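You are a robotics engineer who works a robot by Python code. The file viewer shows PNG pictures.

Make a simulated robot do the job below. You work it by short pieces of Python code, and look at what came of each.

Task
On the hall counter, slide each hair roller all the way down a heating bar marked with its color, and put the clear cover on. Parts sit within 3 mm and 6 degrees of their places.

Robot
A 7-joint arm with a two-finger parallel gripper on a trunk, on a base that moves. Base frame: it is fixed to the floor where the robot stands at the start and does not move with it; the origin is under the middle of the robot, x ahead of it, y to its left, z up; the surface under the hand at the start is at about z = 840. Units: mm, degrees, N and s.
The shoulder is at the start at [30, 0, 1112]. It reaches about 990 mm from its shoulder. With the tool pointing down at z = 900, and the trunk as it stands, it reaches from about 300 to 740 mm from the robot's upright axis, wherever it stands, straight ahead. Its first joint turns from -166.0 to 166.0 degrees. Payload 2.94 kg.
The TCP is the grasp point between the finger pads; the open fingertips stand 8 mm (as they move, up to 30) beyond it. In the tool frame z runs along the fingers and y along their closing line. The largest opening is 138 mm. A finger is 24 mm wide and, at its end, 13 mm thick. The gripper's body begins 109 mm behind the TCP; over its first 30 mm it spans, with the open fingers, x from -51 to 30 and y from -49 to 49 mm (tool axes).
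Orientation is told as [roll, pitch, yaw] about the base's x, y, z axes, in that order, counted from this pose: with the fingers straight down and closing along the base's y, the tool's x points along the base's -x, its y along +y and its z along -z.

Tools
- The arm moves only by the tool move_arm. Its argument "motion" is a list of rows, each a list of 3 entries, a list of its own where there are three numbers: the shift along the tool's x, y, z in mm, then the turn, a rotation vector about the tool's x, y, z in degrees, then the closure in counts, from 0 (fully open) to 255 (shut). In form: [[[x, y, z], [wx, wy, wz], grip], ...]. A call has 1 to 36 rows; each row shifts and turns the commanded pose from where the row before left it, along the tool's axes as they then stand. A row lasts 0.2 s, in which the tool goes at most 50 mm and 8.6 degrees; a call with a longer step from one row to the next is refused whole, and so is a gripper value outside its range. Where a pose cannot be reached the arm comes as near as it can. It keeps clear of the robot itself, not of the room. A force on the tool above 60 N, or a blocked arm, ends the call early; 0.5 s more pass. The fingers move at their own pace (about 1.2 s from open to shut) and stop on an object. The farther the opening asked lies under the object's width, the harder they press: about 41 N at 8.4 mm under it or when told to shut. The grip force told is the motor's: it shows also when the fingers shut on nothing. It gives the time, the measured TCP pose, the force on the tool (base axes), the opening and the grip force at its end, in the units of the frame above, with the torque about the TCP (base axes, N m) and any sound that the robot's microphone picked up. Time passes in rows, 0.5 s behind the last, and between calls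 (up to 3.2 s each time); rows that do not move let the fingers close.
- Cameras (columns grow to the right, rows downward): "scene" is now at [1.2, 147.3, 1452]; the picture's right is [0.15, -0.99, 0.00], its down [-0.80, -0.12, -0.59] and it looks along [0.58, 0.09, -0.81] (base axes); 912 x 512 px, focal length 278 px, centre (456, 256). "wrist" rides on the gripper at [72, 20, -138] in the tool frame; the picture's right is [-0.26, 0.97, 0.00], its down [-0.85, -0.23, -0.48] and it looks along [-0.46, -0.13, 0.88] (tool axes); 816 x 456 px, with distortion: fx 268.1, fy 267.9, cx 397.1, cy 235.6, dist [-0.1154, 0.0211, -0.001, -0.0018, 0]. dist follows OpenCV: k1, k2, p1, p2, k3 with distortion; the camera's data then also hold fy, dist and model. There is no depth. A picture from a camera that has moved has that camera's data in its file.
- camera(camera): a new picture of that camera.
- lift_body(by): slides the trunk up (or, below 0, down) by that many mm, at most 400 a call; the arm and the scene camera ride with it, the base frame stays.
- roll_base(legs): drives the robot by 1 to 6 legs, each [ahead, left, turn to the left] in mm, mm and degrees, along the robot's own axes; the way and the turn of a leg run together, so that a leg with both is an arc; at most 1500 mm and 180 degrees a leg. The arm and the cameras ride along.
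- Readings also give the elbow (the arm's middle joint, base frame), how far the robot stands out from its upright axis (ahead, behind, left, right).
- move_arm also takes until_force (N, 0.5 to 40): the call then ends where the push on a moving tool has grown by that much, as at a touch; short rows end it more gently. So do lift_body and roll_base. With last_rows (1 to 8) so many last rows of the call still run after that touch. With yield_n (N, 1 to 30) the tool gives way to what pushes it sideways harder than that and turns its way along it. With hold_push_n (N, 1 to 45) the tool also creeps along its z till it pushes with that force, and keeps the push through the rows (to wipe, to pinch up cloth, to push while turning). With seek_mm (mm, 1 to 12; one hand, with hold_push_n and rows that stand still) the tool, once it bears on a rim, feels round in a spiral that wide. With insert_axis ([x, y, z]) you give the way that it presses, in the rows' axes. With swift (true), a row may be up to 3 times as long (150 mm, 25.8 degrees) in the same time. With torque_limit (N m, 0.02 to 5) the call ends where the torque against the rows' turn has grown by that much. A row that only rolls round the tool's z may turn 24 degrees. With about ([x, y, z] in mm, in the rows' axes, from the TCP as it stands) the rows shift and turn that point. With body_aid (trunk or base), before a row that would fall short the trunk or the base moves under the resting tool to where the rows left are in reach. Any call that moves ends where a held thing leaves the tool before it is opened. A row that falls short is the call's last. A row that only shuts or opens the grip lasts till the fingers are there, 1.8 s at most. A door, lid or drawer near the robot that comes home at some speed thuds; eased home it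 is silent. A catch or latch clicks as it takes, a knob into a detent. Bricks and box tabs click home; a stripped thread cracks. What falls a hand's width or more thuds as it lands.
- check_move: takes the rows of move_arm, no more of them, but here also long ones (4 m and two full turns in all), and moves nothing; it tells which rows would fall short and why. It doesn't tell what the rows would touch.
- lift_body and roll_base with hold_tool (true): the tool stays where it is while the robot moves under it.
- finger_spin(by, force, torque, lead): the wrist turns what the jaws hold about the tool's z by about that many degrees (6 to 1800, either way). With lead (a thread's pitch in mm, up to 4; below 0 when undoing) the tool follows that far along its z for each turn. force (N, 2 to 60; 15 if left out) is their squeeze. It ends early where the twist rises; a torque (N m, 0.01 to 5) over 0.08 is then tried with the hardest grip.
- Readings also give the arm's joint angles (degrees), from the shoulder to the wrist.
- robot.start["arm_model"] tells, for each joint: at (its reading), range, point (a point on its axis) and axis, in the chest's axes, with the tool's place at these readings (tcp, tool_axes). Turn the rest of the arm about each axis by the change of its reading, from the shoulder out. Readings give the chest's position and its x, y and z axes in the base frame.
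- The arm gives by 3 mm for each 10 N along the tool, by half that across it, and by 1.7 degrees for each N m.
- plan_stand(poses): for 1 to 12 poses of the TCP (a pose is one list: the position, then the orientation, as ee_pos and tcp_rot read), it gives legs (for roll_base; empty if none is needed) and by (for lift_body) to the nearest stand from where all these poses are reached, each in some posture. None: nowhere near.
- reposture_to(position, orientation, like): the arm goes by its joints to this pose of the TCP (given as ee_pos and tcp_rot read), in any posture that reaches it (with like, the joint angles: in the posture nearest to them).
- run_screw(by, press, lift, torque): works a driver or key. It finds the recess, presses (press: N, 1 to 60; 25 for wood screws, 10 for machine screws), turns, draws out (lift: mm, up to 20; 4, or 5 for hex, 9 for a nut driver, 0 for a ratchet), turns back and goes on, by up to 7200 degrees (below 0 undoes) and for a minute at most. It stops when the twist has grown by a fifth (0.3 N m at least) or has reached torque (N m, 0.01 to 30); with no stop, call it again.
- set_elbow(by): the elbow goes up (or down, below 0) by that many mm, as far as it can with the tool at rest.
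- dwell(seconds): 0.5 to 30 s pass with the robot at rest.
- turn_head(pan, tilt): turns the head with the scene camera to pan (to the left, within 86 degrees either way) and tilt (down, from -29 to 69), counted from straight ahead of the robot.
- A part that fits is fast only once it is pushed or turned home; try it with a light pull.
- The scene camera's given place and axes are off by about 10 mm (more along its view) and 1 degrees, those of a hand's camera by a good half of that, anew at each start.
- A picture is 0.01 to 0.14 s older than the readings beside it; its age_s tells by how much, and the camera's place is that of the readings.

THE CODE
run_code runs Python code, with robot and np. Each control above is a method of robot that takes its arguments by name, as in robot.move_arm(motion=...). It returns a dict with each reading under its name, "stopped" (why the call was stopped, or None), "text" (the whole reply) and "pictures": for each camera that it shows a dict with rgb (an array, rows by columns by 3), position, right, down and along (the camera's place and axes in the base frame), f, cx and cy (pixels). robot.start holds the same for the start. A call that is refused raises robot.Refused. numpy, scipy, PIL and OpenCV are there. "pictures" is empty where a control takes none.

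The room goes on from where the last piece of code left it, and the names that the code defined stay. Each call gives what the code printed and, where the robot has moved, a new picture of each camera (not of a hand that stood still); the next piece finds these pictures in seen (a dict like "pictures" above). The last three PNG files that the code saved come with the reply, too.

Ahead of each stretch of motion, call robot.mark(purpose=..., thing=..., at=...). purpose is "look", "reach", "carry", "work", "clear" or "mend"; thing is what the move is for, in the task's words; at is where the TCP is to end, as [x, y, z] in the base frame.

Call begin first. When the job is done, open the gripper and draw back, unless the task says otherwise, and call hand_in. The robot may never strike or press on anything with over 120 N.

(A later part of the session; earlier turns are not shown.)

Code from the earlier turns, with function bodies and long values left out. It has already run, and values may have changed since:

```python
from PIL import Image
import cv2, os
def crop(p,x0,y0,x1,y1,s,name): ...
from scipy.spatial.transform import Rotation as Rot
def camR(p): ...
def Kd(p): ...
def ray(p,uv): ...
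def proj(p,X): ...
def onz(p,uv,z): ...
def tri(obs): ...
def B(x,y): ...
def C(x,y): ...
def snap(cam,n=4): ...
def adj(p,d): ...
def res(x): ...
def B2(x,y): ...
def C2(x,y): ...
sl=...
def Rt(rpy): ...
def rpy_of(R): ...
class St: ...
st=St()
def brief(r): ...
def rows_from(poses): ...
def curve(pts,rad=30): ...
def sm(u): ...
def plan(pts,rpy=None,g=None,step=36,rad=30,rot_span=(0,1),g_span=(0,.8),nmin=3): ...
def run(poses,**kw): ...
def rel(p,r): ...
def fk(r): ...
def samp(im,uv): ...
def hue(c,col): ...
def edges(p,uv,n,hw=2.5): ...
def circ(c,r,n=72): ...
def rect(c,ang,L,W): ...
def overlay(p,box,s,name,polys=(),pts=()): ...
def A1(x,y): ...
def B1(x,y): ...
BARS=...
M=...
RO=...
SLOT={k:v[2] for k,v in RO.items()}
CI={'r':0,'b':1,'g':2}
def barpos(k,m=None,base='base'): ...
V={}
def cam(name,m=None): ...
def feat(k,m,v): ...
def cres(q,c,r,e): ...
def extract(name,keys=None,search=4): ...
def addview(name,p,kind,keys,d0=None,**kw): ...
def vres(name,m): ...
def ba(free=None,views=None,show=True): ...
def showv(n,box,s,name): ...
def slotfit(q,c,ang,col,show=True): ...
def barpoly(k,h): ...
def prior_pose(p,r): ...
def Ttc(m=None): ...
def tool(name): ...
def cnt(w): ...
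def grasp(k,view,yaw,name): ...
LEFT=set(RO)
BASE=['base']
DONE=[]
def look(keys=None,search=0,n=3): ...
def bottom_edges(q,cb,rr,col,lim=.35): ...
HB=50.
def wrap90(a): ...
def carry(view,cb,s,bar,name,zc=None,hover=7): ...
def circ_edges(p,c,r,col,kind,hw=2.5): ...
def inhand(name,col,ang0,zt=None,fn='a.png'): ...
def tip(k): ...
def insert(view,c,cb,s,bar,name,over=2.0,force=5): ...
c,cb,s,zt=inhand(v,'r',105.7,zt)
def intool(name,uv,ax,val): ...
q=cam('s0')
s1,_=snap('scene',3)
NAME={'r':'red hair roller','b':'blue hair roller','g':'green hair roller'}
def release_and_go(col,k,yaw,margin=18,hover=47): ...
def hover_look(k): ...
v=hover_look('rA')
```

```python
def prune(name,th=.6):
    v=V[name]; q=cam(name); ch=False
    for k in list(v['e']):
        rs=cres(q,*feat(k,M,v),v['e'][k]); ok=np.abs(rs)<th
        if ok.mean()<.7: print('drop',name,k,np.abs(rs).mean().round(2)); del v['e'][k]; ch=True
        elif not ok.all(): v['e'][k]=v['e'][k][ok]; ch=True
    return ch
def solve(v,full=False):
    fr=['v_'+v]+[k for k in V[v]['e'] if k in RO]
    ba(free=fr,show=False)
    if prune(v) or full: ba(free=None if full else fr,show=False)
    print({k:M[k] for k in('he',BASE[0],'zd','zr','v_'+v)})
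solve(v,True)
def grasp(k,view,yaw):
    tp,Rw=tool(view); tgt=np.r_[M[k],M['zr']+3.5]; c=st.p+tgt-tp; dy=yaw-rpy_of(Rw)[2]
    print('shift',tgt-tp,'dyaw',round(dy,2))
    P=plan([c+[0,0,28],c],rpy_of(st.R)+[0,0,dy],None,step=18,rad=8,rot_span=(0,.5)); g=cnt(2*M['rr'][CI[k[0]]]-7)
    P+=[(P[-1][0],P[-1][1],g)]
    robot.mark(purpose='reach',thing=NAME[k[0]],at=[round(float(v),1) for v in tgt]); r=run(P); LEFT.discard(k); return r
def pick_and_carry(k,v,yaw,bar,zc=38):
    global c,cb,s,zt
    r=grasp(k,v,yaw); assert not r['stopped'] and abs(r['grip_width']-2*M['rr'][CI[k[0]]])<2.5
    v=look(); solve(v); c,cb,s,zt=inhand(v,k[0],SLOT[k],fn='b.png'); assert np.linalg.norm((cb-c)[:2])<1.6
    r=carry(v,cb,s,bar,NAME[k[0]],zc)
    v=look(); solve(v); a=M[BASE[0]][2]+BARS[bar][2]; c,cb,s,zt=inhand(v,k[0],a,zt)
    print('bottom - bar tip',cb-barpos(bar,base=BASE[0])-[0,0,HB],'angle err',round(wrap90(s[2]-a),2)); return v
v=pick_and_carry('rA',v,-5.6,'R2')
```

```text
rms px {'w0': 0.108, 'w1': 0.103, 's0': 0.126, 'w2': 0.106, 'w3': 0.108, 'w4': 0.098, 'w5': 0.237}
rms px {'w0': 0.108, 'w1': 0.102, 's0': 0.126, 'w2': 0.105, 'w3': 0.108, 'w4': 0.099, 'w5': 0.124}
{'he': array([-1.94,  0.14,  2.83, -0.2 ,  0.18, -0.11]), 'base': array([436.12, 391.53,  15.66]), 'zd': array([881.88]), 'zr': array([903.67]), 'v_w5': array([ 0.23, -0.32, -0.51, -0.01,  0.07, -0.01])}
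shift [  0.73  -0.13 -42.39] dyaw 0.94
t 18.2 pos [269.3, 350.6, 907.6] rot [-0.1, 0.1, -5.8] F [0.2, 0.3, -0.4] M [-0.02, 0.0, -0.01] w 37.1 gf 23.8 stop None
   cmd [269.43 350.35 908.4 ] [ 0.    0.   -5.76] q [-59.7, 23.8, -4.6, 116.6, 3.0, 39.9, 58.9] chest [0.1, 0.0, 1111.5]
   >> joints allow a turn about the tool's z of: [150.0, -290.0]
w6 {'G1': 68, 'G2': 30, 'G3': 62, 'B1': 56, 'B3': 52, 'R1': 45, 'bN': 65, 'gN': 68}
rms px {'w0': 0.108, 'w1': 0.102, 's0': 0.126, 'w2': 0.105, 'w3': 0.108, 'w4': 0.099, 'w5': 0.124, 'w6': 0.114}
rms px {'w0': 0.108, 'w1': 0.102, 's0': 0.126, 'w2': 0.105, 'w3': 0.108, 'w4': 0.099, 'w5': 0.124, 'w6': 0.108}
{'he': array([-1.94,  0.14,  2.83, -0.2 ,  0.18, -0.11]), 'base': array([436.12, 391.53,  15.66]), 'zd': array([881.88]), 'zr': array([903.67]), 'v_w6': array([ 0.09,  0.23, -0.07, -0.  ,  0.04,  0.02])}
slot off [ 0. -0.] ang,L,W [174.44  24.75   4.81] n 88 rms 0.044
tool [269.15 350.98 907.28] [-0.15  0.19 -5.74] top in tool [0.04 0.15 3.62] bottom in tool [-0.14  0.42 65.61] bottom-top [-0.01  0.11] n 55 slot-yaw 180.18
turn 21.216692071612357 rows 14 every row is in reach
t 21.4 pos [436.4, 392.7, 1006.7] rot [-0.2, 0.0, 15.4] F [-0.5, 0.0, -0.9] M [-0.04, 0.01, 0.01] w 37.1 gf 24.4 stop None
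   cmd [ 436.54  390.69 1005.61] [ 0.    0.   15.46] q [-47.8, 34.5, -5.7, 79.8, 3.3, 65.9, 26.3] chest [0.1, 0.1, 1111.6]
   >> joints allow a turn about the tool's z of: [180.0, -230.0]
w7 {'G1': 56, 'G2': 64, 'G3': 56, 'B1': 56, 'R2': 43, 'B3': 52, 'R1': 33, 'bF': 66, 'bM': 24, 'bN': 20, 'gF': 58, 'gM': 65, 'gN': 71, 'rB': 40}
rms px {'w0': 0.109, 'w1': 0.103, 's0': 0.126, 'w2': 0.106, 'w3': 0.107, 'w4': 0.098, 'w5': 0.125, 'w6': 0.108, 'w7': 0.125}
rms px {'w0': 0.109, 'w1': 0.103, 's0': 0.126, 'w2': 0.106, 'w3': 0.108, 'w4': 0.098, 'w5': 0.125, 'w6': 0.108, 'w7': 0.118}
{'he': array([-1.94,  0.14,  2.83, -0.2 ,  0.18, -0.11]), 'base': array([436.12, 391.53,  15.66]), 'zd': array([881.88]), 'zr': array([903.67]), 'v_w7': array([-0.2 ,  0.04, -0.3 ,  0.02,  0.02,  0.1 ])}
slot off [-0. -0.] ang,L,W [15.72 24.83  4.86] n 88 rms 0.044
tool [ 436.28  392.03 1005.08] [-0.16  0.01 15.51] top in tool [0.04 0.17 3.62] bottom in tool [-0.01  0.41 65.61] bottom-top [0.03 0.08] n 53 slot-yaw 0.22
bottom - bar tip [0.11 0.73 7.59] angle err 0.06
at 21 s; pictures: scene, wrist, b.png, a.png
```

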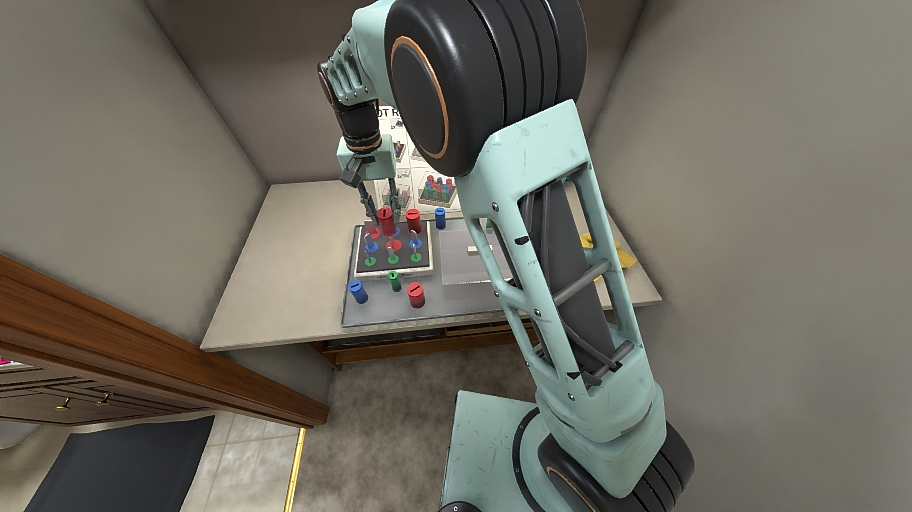

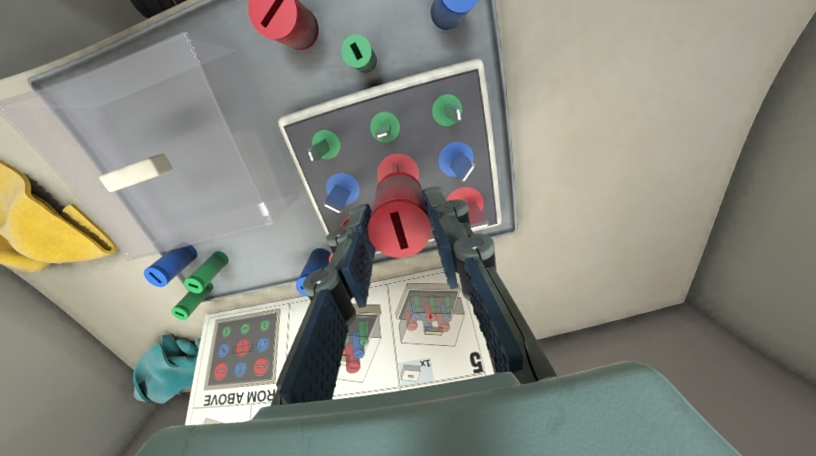

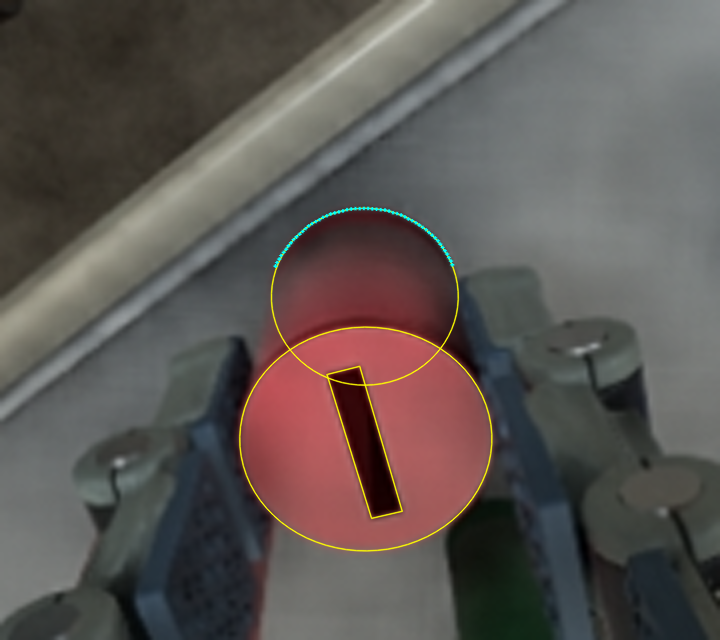

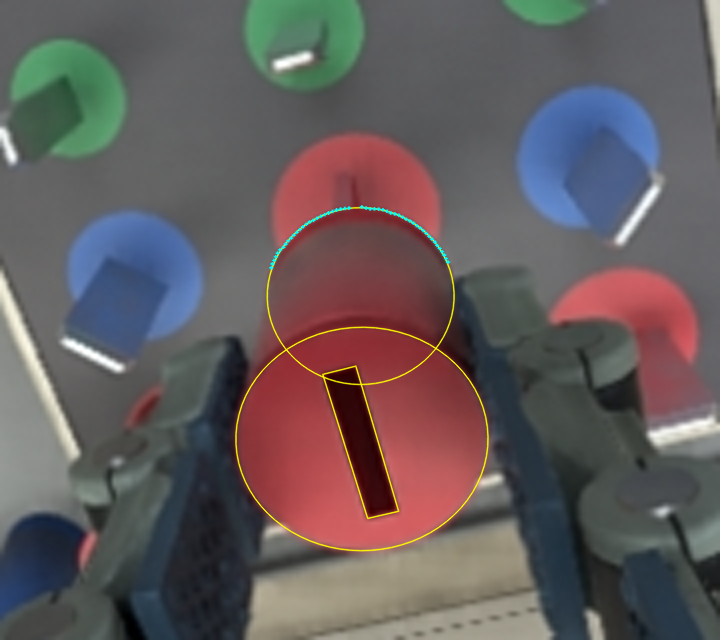

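```python
def seat(v,bar):
    global c,cb,s,zt
    col=bar[0].lower(); r=insert(v,c,cb,s,bar,NAME[col]); DONE.append(bar)
    v=look(); solve(v); a=M[BASE[0]][2]+BARS[bar][2]; c,cb,s,zt=inhand(v,col,a,zt); d=cb-barpos(bar,base=BASE[0])
    print('bottom - seat',d,'angle err',round(wrap90(s[2]-a),2))
    return v,(abs(d[2])<1.0 and np.linalg.norm(d[:2])<1.5 and r['wrist_force'][2]>1.0)
v,ok=seat(v,'R2')
if ok:
    r=release_and_go('r','rB',45.2); v=hover_look('rB')
```

```text
lateral [-0.1  -0.71] dyaw -0.06 seat tcp z 947.5
t 25.2 pos [435.9, 391.0, 948.0] rot [-0.2, 0.0, 15.4] F [1.3, 0.0, 3.6] M [-0.07, 0.06, 0.02] w 37.1 gf 24.5 stop None
   cmd [436.44 389.97 946.02] [ 0.    0.   15.39] q [-47.5, 38.1, -5.2, 83.8, 3.6, 58.4, 26.0] chest [-0.1, -0.2, 1111.7]
   >> joints allow a turn about the tool's z of: [180.0, -240.0]
fk (array([435.56, 390.7 , 946.87]), array([-0.19,  0.06, 15.5 ]))
w8 {'G1': 58, 'G2': 59, 'G3': 58, 'B1': 56, 'B3': 31, 'R1': 25, 'B2': 24, 'bF': 65, 'bM': 39, 'gF': 58, 'gM': 69, 'gN': 63, 'rB': 22}
rms px {'w0': 0.109, 'w1': 0.104, 's0': 0.126, 'w2': 0.108, 'w3': 0.107, 'w4': 0.098, 'w5': 0.125, 'w6': 0.108, 'w7': 0.117, 'w8': 0.195}
rms px {'w0': 0.109, 'w1': 0.104, 's0': 0.126, 'w2': 0.108, 'w3': 0.107, 'w4': 0.098, 'w5': 0.125, 'w6': 0.108, 'w7': 0.118, 'w8': 0.108}
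{'he': array([-1.94,  0.14,  2.83, -0.2 ,  0.18, -0.11]), 'base': array([436.12, 391.53,  15.66]), 'zd': array([881.88]), 'zr': array([903.67]), 'v_w8': array([-0.45,  0.01,  0.22,  0.04,  0.01,  0.01])}
slot off [-0.  0.] ang,L,W [16.56 24.87  3.74] n 84 rms 0.358
tool [435.75 390.66 947.48] [-0.15  0.02 15.48] top in tool [ 0.04 -0.43  3.62] bottom in tool [-0.2   0.52 65.61] bottom-top [0.01 0.81] n 56 slot-yaw 1.07
bottom - seat [-0.28 -0.48 -0.01] angle err 0.9
t 26.2 pos [435.8, 391.0, 947.9] rot [-0.2, 0.0, 15.4] F [0.2, 0.2, 0.5] M [0.01, -0.01, -0.01] w 45.7 gf 0.0 stop None
   cmd [436.44 389.97 946.02] [ 0.    0.   15.39] q [-47.5, 38.0, -5.2, 83.9, 3.6, 58.4, 26.1] chest [0.1, 0.0, 1111.6]
   >> mean force: [-0.27, -0.04, 0.2]
   >> joints allow a turn about the tool's z of: [180.0, -240.0]
12 every row is in reach
t 29.0 pos [304.6, 298.5, 949.3] rot [-0.2, 0.0, 45.3] F [0.0, 0.0, 0.2] M [0.01, 0.0, -0.03] w 55.0 gf 0.2 stop None
   cmd [304.08 296.29 950.67] [ 0.   0.  45.2] q [-46.4, 16.5, 1.3, 119.1, -0.8, 44.4, 3.0] chest [0.1, 0.0, 1111.6]
   >> joints allow a turn about the tool's z of: [210.0, -230.0]
w9 {'G1': 63, 'G2': 60, 'G3': 61, 'B1': 59, 'B3': 54, 'R1': 18, 'B2': 25, 'bF': 66, 'bN': 68, 'gF': 61, 'gM': 68, 'gN': 63, 'rB': 62}
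rms px {'w0': 0.111, 'w1': 0.104, 's0': 0.126, 'w2': 0.107, 'w3': 0.107, 'w4': 0.098, 'w5': 0.127, 'w6': 0.109, 'w7': 0.114, 'w8': 0.107, 'w9': 0.129}
{'he': array([-1.96, -0.03,  2.7 , -0.21,  0.19, -0.1 ]), 'base': array([436.04, 391.43,  15.66]), 'zd': array([882.07]), 'zr': array([903.78]), 'v_w9': array([-0.17, -0.1 ,  0.13,  0.01,  0.06, -0.02]), 'rB': array([303.99, 297.29])}
slot off [ 0.   -0.02] ang,L,W [136.65  24.81   4.74] n 88 rms 0.047
tool [303.95 297.55 949.15] [-0.12  0.06 45.23]
at 29 s; pictures: scene, wrist, a.png
```

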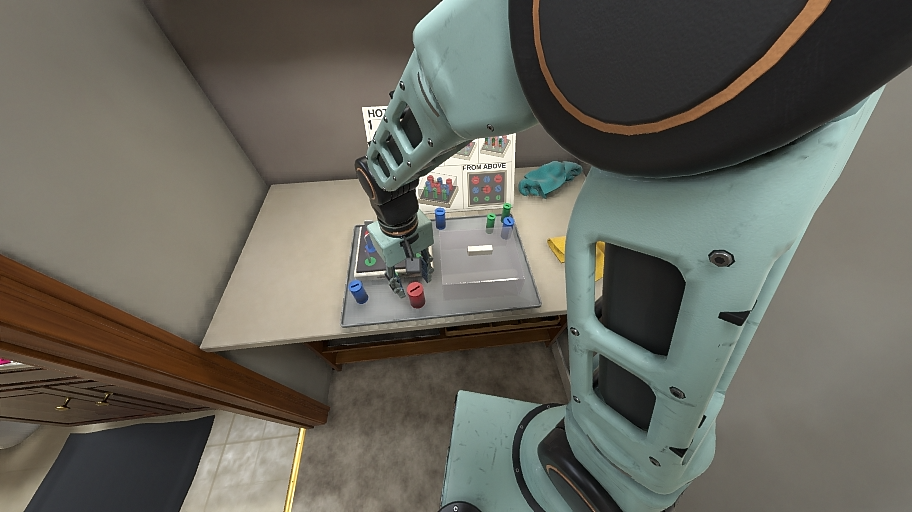

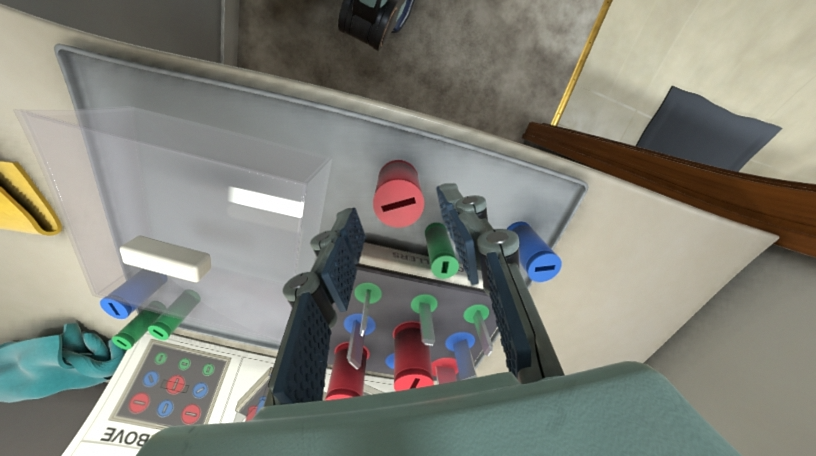

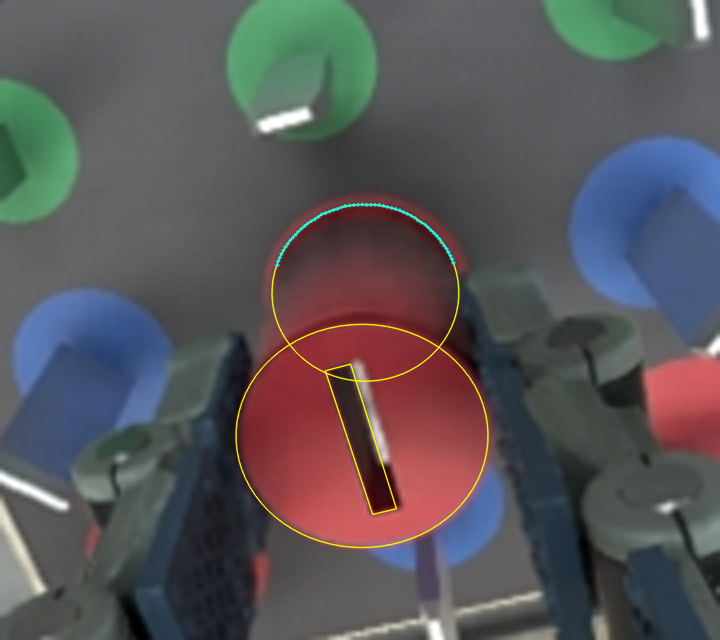

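```python
prune(v)
v=pick_and_carry('rB',v,46.3,'R1')
```

```text
shift [  0.03  -0.26 -41.87] dyaw 1.07
t 31.3 pos [303.4, 298.3, 908.6] rot [-0.2, -0.1, 46.3] F [-0.2, -0.3, -0.3] M [-0.03, -0.03, 0.02] w 36.3 gf 24.5 stop None
   cmd [304.11 296.02 908.8 ] [ 0.    0.   46.27] q [-46.1, 21.1, 1.6, 120.9, -1.2, 37.9, 2.3] chest [0.1, 0.0, 1111.6]
   >> joints allow a turn about the tool's z of: [220.0, -230.0]
w10 {'G1': 34, 'G2': 61, 'G3': 47, 'B1': 50, 'B3': 30, 'bF': 57, 'bM': 19, 'bN': 69, 'gF': 60, 'gM': 68, 'gN': 52}
rms px {'w0': 0.111, 'w1': 0.104, 's0': 0.126, 'w2': 0.106, 'w3': 0.107, 'w4': 0.098, 'w5': 0.127, 'w6': 0.109, 'w7': 0.117, 'w8': 0.11, 'w9': 0.128, 'w10': 0.152}
rms px {'w0': 0.111, 'w1': 0.104, 's0': 0.126, 'w2': 0.106, 'w3': 0.107, 'w4': 0.098, 'w5': 0.127, 'w6': 0.109, 'w7': 0.115, 'w8': 0.108, 'w9': 0.128, 'w10': 0.134}
{'he': array([-1.96, -0.03,  2.7 , -0.21,  0.19, -0.1 ]), 'base': array([436.04, 391.43,  15.66]), 'zd': array([882.07]), 'zr': array([903.78]), 'v_w10': array([ 0.11, -0.49, -0.52, -0.02,  0.06, -0.08])}
slot off [0. 0.] ang,L,W [136.59  24.91   4.81] n 88 rms 0.03
tool [304.21 296.93 907.81] [-0.15  0.01 46.18] top in tool [-0.1   0.3   4.02] bottom in tool [-0.08  0.48 66.02] bottom-top [-0.04 -0.  ] n 55 slot-yaw 90.41
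turn -30.926500885327414 rows 17 every row is in reach
t 35.2 pos [469.0, 460.7, 1004.7] rot [0.0, 0.1, 15.4] F [-0.6, 0.2, -0.4] M [0.01, -0.01, 0.01] w 36.3 gf 24.0 stop None
   cmd [ 468.43  459.51 1006.09] [ 0.    0.   15.34] q [-48.2, 47.5, -3.7, 56.8, 2.9, 75.9, 29.5] chest [0.1, 0.0, 1112.2]
   >> joints allow a turn about the tool's z of: [160.0, -220.0]
w11 {'G1': 63, 'G2': 62, 'G3': 60, 'B1': 66, 'B3': 36, 'R1': 42, 'B2': 38, 'bF': 65, 'bM': 67, 'gF': 60, 'gM': 68, 'gN': 38}
rms px {'w0': 0.111, 'w1': 0.104, 's0': 0.126, 'w2': 0.107, 'w3': 0.107, 'w4': 0.098, 'w5': 0.127, 'w6': 0.109, 'w7': 0.115, 'w8': 0.108, 'w9': 0.128, 'w10': 0.133, 'w11': 0.107}
{'he': array([-1.96, -0.03,  2.7 , -0.21,  0.19, -0.1 ]), 'base': array([436.04, 391.43,  15.66]), 'zd': array([882.07]), 'zr': array([903.78]), 'v_w11': array([-0.  , -0.52, -0.66,  0.02,  0.05, -0.02])}
slot off [ 0. -0.] ang,L,W [105.77  25.13   4.98] n 88 rms 0.04
tool [ 468.15  459.88 1004.92] [ 0.03  0.25 15.43] top in tool [-0.07  0.29  4.03] bottom in tool [ 0.13  0.42 66.03] bottom-top [-0.5   0.03] n 56 slot-yaw 90.35
bottom - bar tip [-0.88 -0.53  6.83] angle err 0.12
at 35 s; pictures: scene, wrist, b.png, a.png
```

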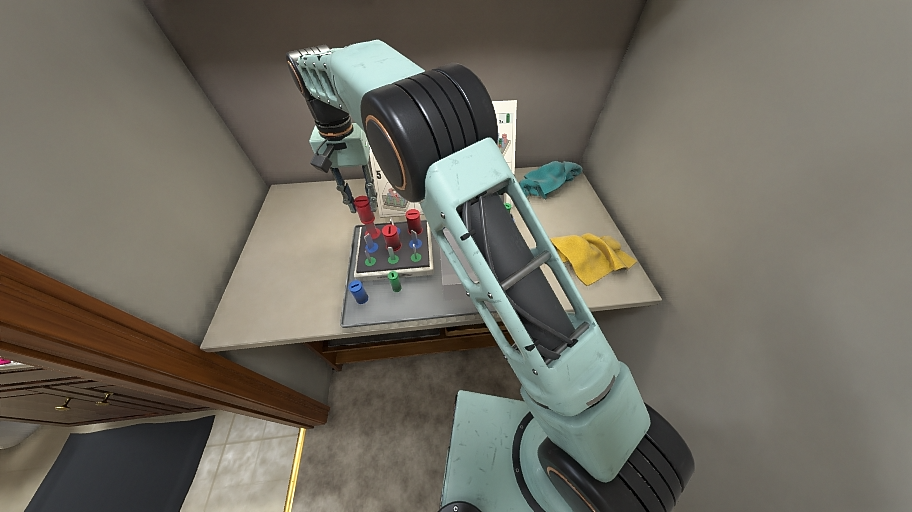

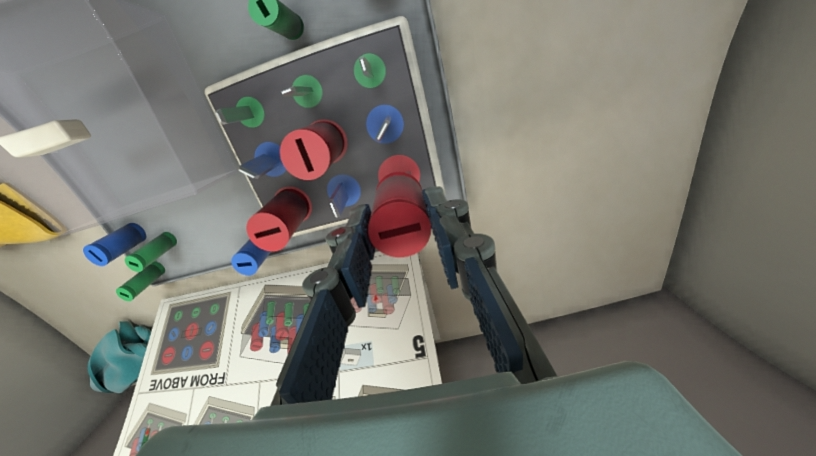

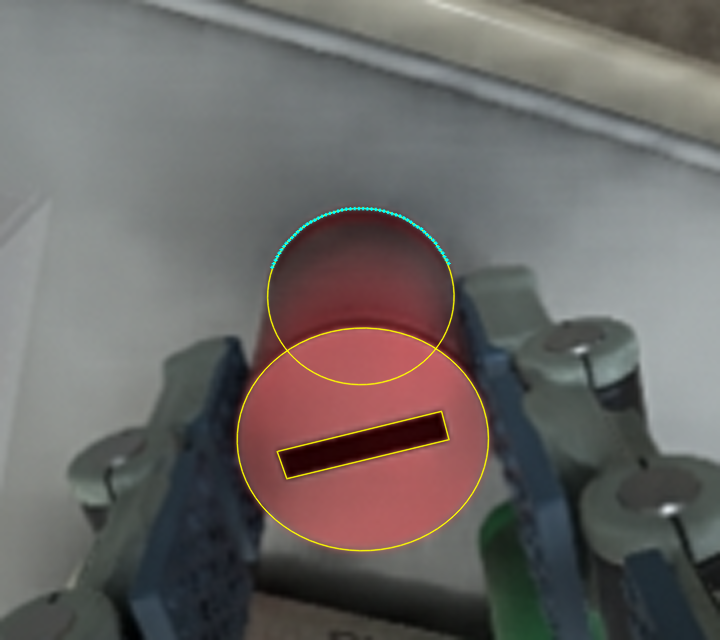

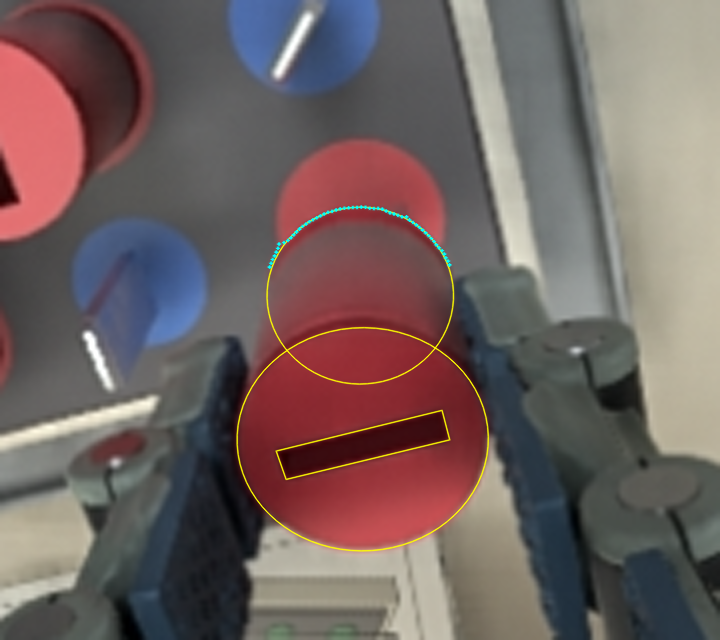

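```python
for k,vn in (('bN','w6'),('bM','w11')): SLOT[k]=slotfit(cam(vn),np.r_[M[k],M['zr']],SLOT[k],k[0])[2]
def gyaw(k,bar,off=0): return M[BASE[0]][2]+off-wrap90(M[BASE[0]][2]+BARS[bar][2]-SLOT[k])
v,ok=seat(v,'R1')
if ok:
    r=release_and_go('r','bN',gyaw('bN','B1')); v=hover_look('bN'); prune(v)
```

```text
slot off [ 0.   -0.02] ang,L,W [126.6   17.83   4.81] n 66 rms 0.036
slot off [-0.03 -0.08] ang,L,W [97.05 17.56  4.62] n 64 rms 0.114
lateral [0.76 0.54] dyaw -0.12 seat tcp z 948.1
t 39.0 pos [467.8, 460.2, 949.5] rot [0.0, 0.0, 15.4] F [-0.3, -0.7, 1.0] M [-0.05, -0.04, 0.03] w 36.3 gf 23.8 stop None
   cmd [469.19 460.05 947.26] [ 0.    0.   15.23] q [-48.2, 50.3, -3.5, 61.3, 2.9, 68.7, 29.5] chest [0.0, -0.1, 1112.3]
   >> joints allow a turn about the tool's z of: [160.0, -220.0]
fk (array([468.24, 460.29, 947.28]), array([-0.11,  0.21, 15.39]))
w12 {'G1': 62, 'G2': 62, 'G3': 60, 'B1': 67, 'B3': 25, 'B2': 21, 'bF': 65, 'bM': 61, 'gF': 60, 'gM': 63}
rms px {'w0': 0.111, 'w1': 0.104, 's0': 0.126, 'w2': 0.107, 'w3': 0.107, 'w4': 0.098, 'w5': 0.127, 'w6': 0.109, 'w7': 0.116, 'w8': 0.108, 'w9': 0.128, 'w10': 0.132, 'w11': 0.107, 'w12': 0.181}
rms px {'w0': 0.111, 'w1': 0.104, 's0': 0.126, 'w2': 0.107, 'w3': 0.107, 'w4': 0.098, 'w5': 0.127, 'w6': 0.109, 'w7': 0.116, 'w8': 0.108, 'w9': 0.128, 'w10': 0.133, 'w11': 0.107, 'w12': 0.112}
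{'he': array([-1.96, -0.03,  2.7 , -0.21,  0.19, -0.1 ]), 'base': array([436.04, 391.43,  15.66]), 'zd': array([882.07]), 'zr': array([903.78]), 'v_w12': array([ 0.12, -0.22, -0.37,  0.05,  0.03,  0.04])}
slot off [-0. -0.] ang,L,W [105.71  25.14   4.99] n 88 rms 0.04
tool [468.3  460.65 947.96] [ 0.05  0.16 15.44] top in tool [-0.07  0.29  4.03] bottom in tool [-0.05  0.57 66.03] bottom-top [-0.28  0.27] n 48 slot-yaw 90.27
bottom - seat [-0.52  0.47 -0.13] angle err 0.05
at 39 s; pictures: scene, wrist, a.png
```

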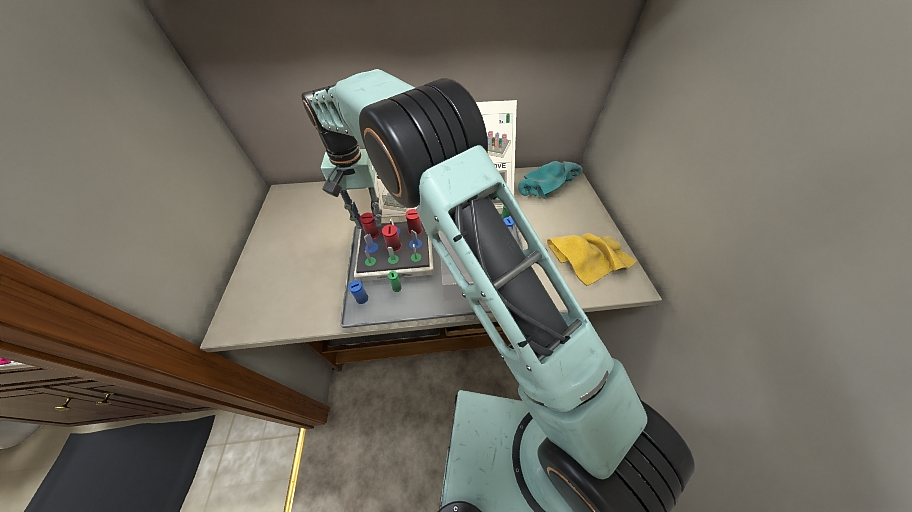

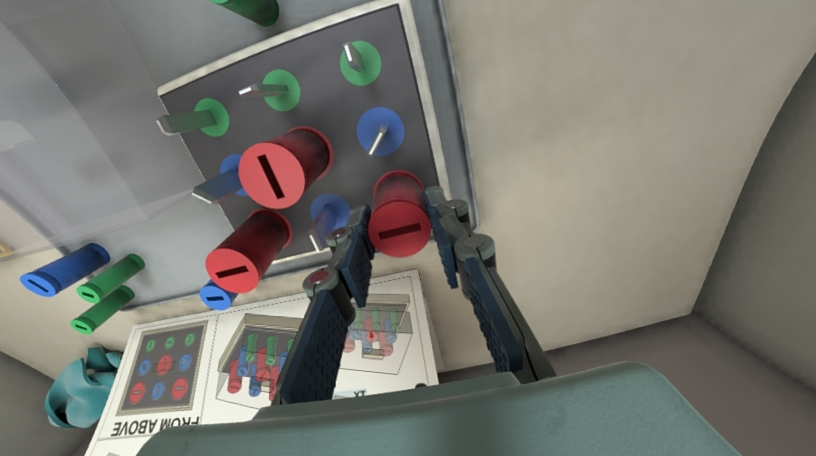

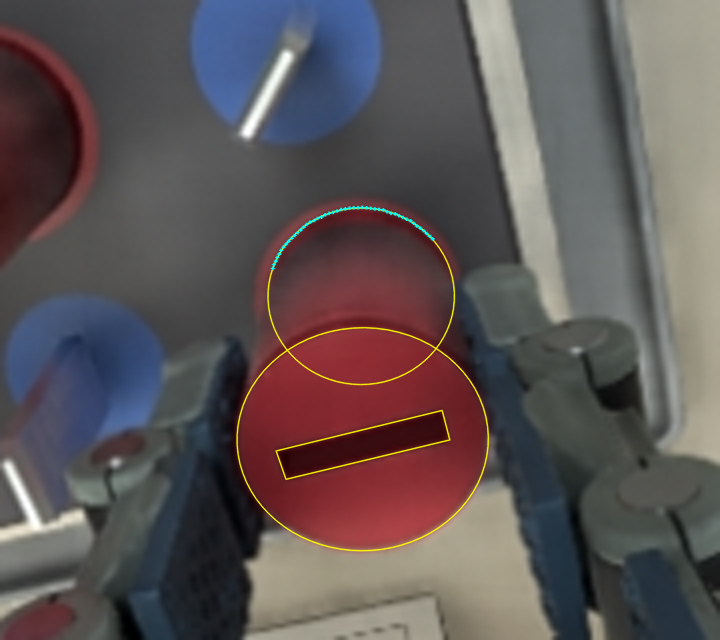

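```python
insert.__defaults__=(2.5,5)
import io,contextlib
_ba=ba
def ba(free=None,views=None,show=False):
    with contextlib.redirect_stdout(io.StringIO()) as f: _ba(free,views,show)
    if show: print(f.getvalue())
def solve(v,full=False):
    fr=['v_'+v]+[k for k in V[v]['e'] if k in RO]
    ba(free=fr)
    if prune(v) or full: ba(free=None if full else fr)
    print(v,'rms',round(float(np.sqrt(np.mean(vres(v,M)[:-6]**2))*.35),3),M['v_'+v])
def hover_look(k):
    v=look(search=2); solve(v); print(k,M[k])
    SLOT[k]=slotfit(cam(v),np.r_[M[k],M['zr']],SLOT[k],k[0])[2]; tp,Rw=tool(v); print('tool',tp,rpy_of(Rw)); return v
r=release_and_go('r','bN',gyaw('bN','B1')); assert not r['stopped']
v=hover_look('bN')
assert np.linalg.norm(tool(v)[0][:2]-M['bN'])<4
v=pick_and_carry('bN',v,gyaw('bN','B1'),'B1',zc=30)
```

```text
t 39.6 pos [468.1, 461.1, 947.8] rot [0.0, 0.0, 15.4] F [-0.5, 0.5, -0.1] M [0.0, 0.01, 0.0] w 46.0 gf 0.1 stop None
   cmd [469.19 460.05 947.26] [ 0.    0.   15.23] q [-48.2, 50.3, -3.5, 61.4, 2.9, 68.5, 29.5] chest [0.1, 0.0, 1112.2]
   >> mean force: [0.0, -0.23, 0.72]
   >> joints allow a turn about the tool's z of: [160.0, -220.0]
11 every row is in reach
t 42.2 pos [290.0, 435.3, 949.2] rot [-0.3, -0.1, -8.3] F [-0.2, -0.9, -0.6] M [0.01, 0.02, 0.0] w 48.7 gf 0.0 stop None
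   cmd [290.3  434.41 950.78] [ 0.   0.  -8.4] q [-64.2, 30.1, -6.5, 97.4, 3.8, 53.0, 64.5] chest [0.2, 0.1, 1112.2]
   >> joints allow a turn about the tool's z of: [140.0, -280.0]
w13 {'G1': 62, 'G2': 61, 'G3': 26, 'B1': 52, 'B3': 51, 'B2': 37, 'bN': 65}
w13 rms 0.097 [-0.38 -0.5  -0.43  0.03  0.03  0.  ]
bN [290.31 435.42]
slot off [0.01 0.01] ang,L,W [126.72  17.74   4.73] n 66 rms 0.043
tool [289.79 435.38 949.39] [-0.28  0.01 -8.28]
shift [  0.52   0.03 -42.1 ] dyaw -0.01
t 44.4 pos [290.9, 436.4, 908.0] rot [0.1, 0.1, -8.3] F [0.0, 0.3, 0.3] M [-0.03, 0.02, -0.04] w 30.0 gf 24.3 stop None
   cmd [290.83 434.44 908.68] [ 0.    0.   -8.41] q [-63.4, 33.7, -5.7, 99.4, 4.6, 46.9, 63.8] chest [0.1, -0.1, 1112.2]
   >> joints allow a turn about the tool's z of: [150.0, -280.0]
w14 {'G1': 64, 'G2': 62, 'G3': 22, 'B1': 26, 'B3': 28, 'B2': 20}
w14 rms 0.104 [ 0.01 -0.58 -0.62  0.03  0.03  0.02]
slot off [ 0. -0.] ang,L,W [126.84  17.86   4.8 ] n 66 rms 0.026
tool [290.53 435.49 907.2 ] [ 0.22  0.18 -8.29] top in tool [0.02 0.65 3.42] bottom in tool [-0.08 -0.08 65.42] bottom-top [-0.17 -0.48] n 53 slot-yaw 135.13
turn 23.81917428006011 rows 11 every row is in reach
t 46.9 pos [420.3, 448.8, 1005.5] rot [0.2, 0.0, 15.1] F [0.5, -0.6, -0.5] M [0.01, 0.0, 0.01] w 30.0 gf 24.8 stop None
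   cmd [ 420.85  446.08 1005.97] [ 0.    0.   15.41] q [-51.5, 39.2, -4.3, 71.7, 3.0, 69.1, 31.8] chest [0.1, 0.0, 1111.9]
   >> joints allow a turn about the tool's z of: [160.0, -230.0]
w15 {'G1': 65, 'G2': 60, 'G3': 60, 'B1': 47, 'B3': 44, 'bF': 64, 'bM': 65, 'gF': 54, 'gM': 67, 'gN': 69}
w15 rms 0.118 [-0.07 -0.98  0.21 -0.07  0.03  0.03]
slot off [ 0. -0.] ang,L,W [150.33  17.93   4.86] n 66 rms 0.031
tool [ 420.12  446.75 1005.09] [ 0.09  0.06 15.22] top in tool [0.04 0.65 3.42] bottom in tool [ 0.07 -0.15 65.42] bottom-top [ 0.09 -0.71] n 52 slot-yaw 135.11
bottom - bar tip [-0.39 -0.6   7.6 ] angle err -0.33
at 47 s; pictures: scene, wrist, b.png, a.png
```

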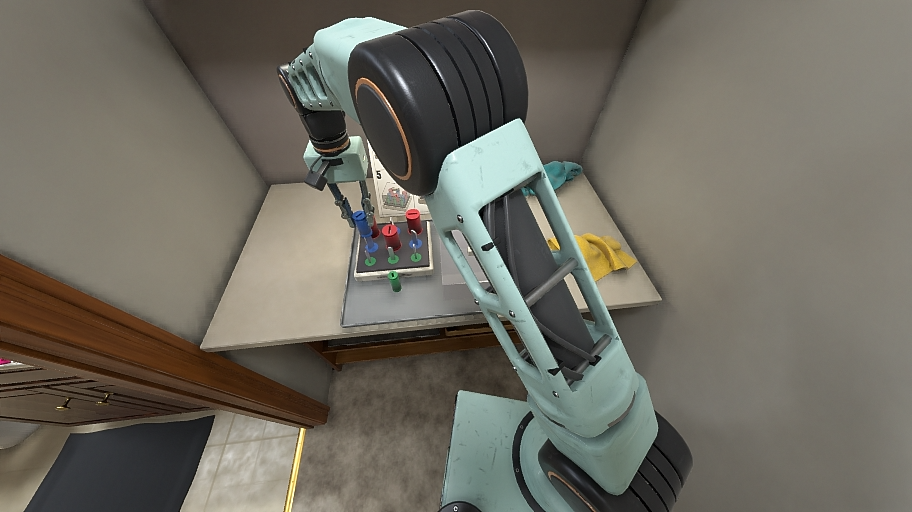

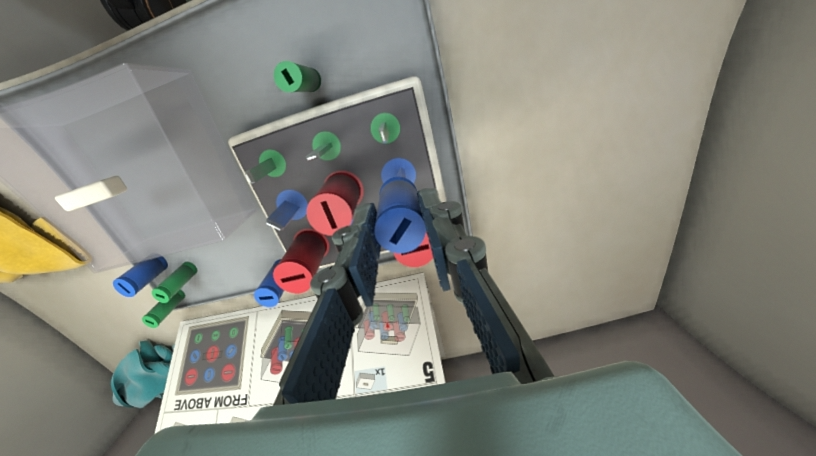

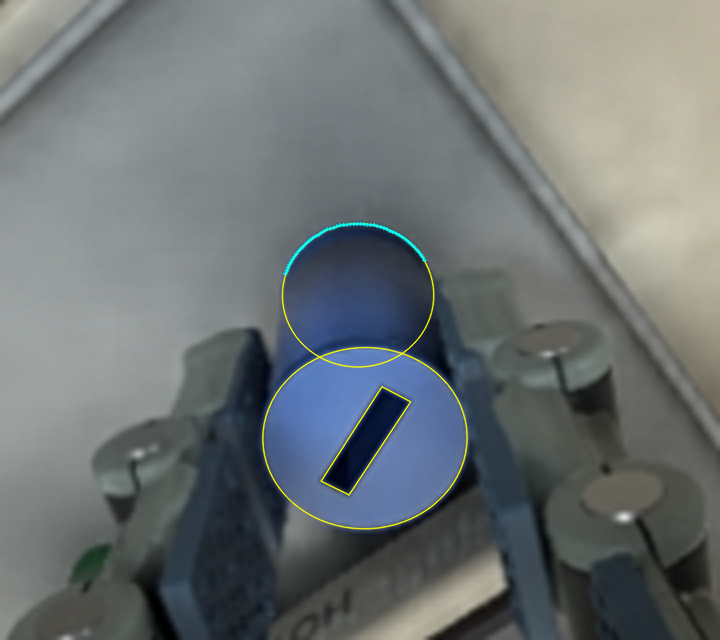

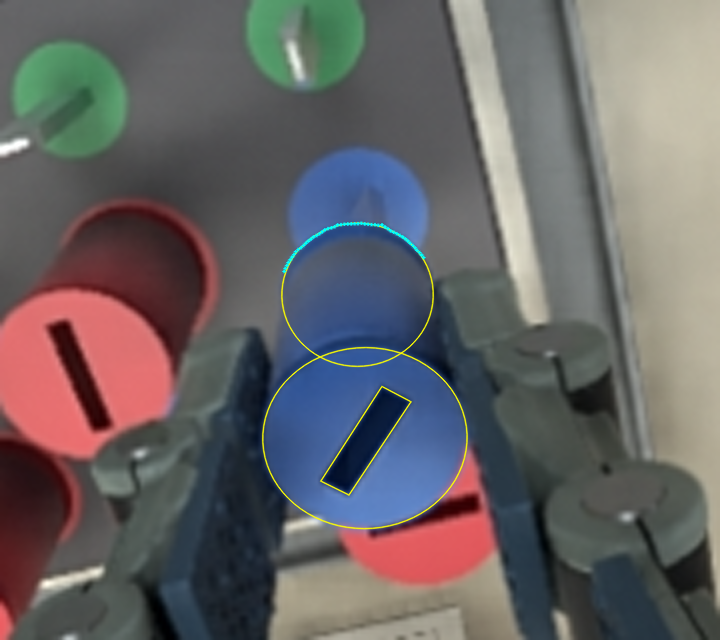

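```python
v,ok=seat(v,'B1'); print(ok)
def rectify(name,c,ang,z,half=(125,110),s=4,fn=None,grid=10):
    q=cam(name) if isinstance(name,str) else name; t=np.radians(ang); u=np.array([np.cos(t),np.sin(t),0]); w=np.array([-u[1],u[0],0])
    xs=np.arange(-half[0]*s,half[0]*s+1)/s; ys=np.arange(-half[1]*s,half[1]*s+1)/s
    X=np.r_[c[:2],z]-xs[None,:,None]*w-ys[:,None,None]*u
    uv=proj(q,X).astype(np.float32); im=cv2.remap(q['f32'],uv[...,0],uv[...,1],cv2.INTER_CUBIC); im=np.clip(im,0,255).astype(np.uint8)
    for a in range(-half[0]//grid*grid,half[0],grid):
        x=int((a+half[0])*s); cv2.line(im,(x,0),(x,12),(255,255,0)); cv2.putText(im,str(-a),(x-10,24),0,.33,(255,255,0))
    for a in range(-half[1]//grid*grid,half[1],grid):
        y=int((a+half[1])*s); cv2.line(im,(0,y),(12,y),(255,255,0)); cv2.putText(im,str(-a),(14,y+4),0,.33,(255,255,0))
    if fn: Image.fromarray(im).save(fn)
    return im
rectify('w3',M['base'],M['base'][2],M['zd'][0],fn='b.png'); rectify('w2',M['base'],M['base'][2],M['zd'][0],half=(140,110),fn='c.png')
print(M['bM'])
```

```text
lateral [0.41 0.42] dyaw 0.33 seat tcp z 947.5
t 51.3 pos [420.9, 447.0, 948.7] rot [0.2, 0.0, 15.7] F [0.0, -0.1, -0.6] M [0.06, 0.04, -0.01] w 30.0 gf 24.2 stop stopped in row 18: the force on the tool changed by as much as was asked; the commanded pose now lies on the row's line, as far along as the tool got
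   cmd [421.26 446.5  945.87] [ 0.    0.   15.74] q [-51.2, 42.6, -3.8, 75.6, 3.0, 61.9, 31.2] chest [0.1, 0.0, 1111.9]
   >> joints allow a turn about the tool's z of: [170.0, -230.0]
   >> stopped in row 18: the force on the tool changed by as much as was asked; the commanded pose now lies on the row's line, as far along as the tool got
fk (array([420.16, 447.  , 946.96]), array([ 0.05,  0.05, 15.78]))
w16 {'G1': 63, 'G2': 62, 'G3': 60, 'B3': 40, 'bF': 65, 'bM': 56, 'gF': 54, 'gM': 64, 'gN': 69}
w16 rms 0.126 [ 0.25 -0.24  0.04  0.04  0.03 -0.03]
slot off [ 0. -0.] ang,L,W [150.51  17.99   4.81] n 66 rms 0.077
tool [420.93 446.74 947.33] [ 0.16  0.06 15.69] top in tool [0.01 0.68 3.42] bottom in tool [-0.04 -0.01 65.42] bottom-top [ 0.13 -0.5 ] n 52 slot-yaw 134.82
bottom - seat [ 0.47 -0.34 -0.16] angle err -0.15
False
[561.37 289.9 ]
at 51 s; pictures: scene, wrist, a.png, b.png, c.png
```

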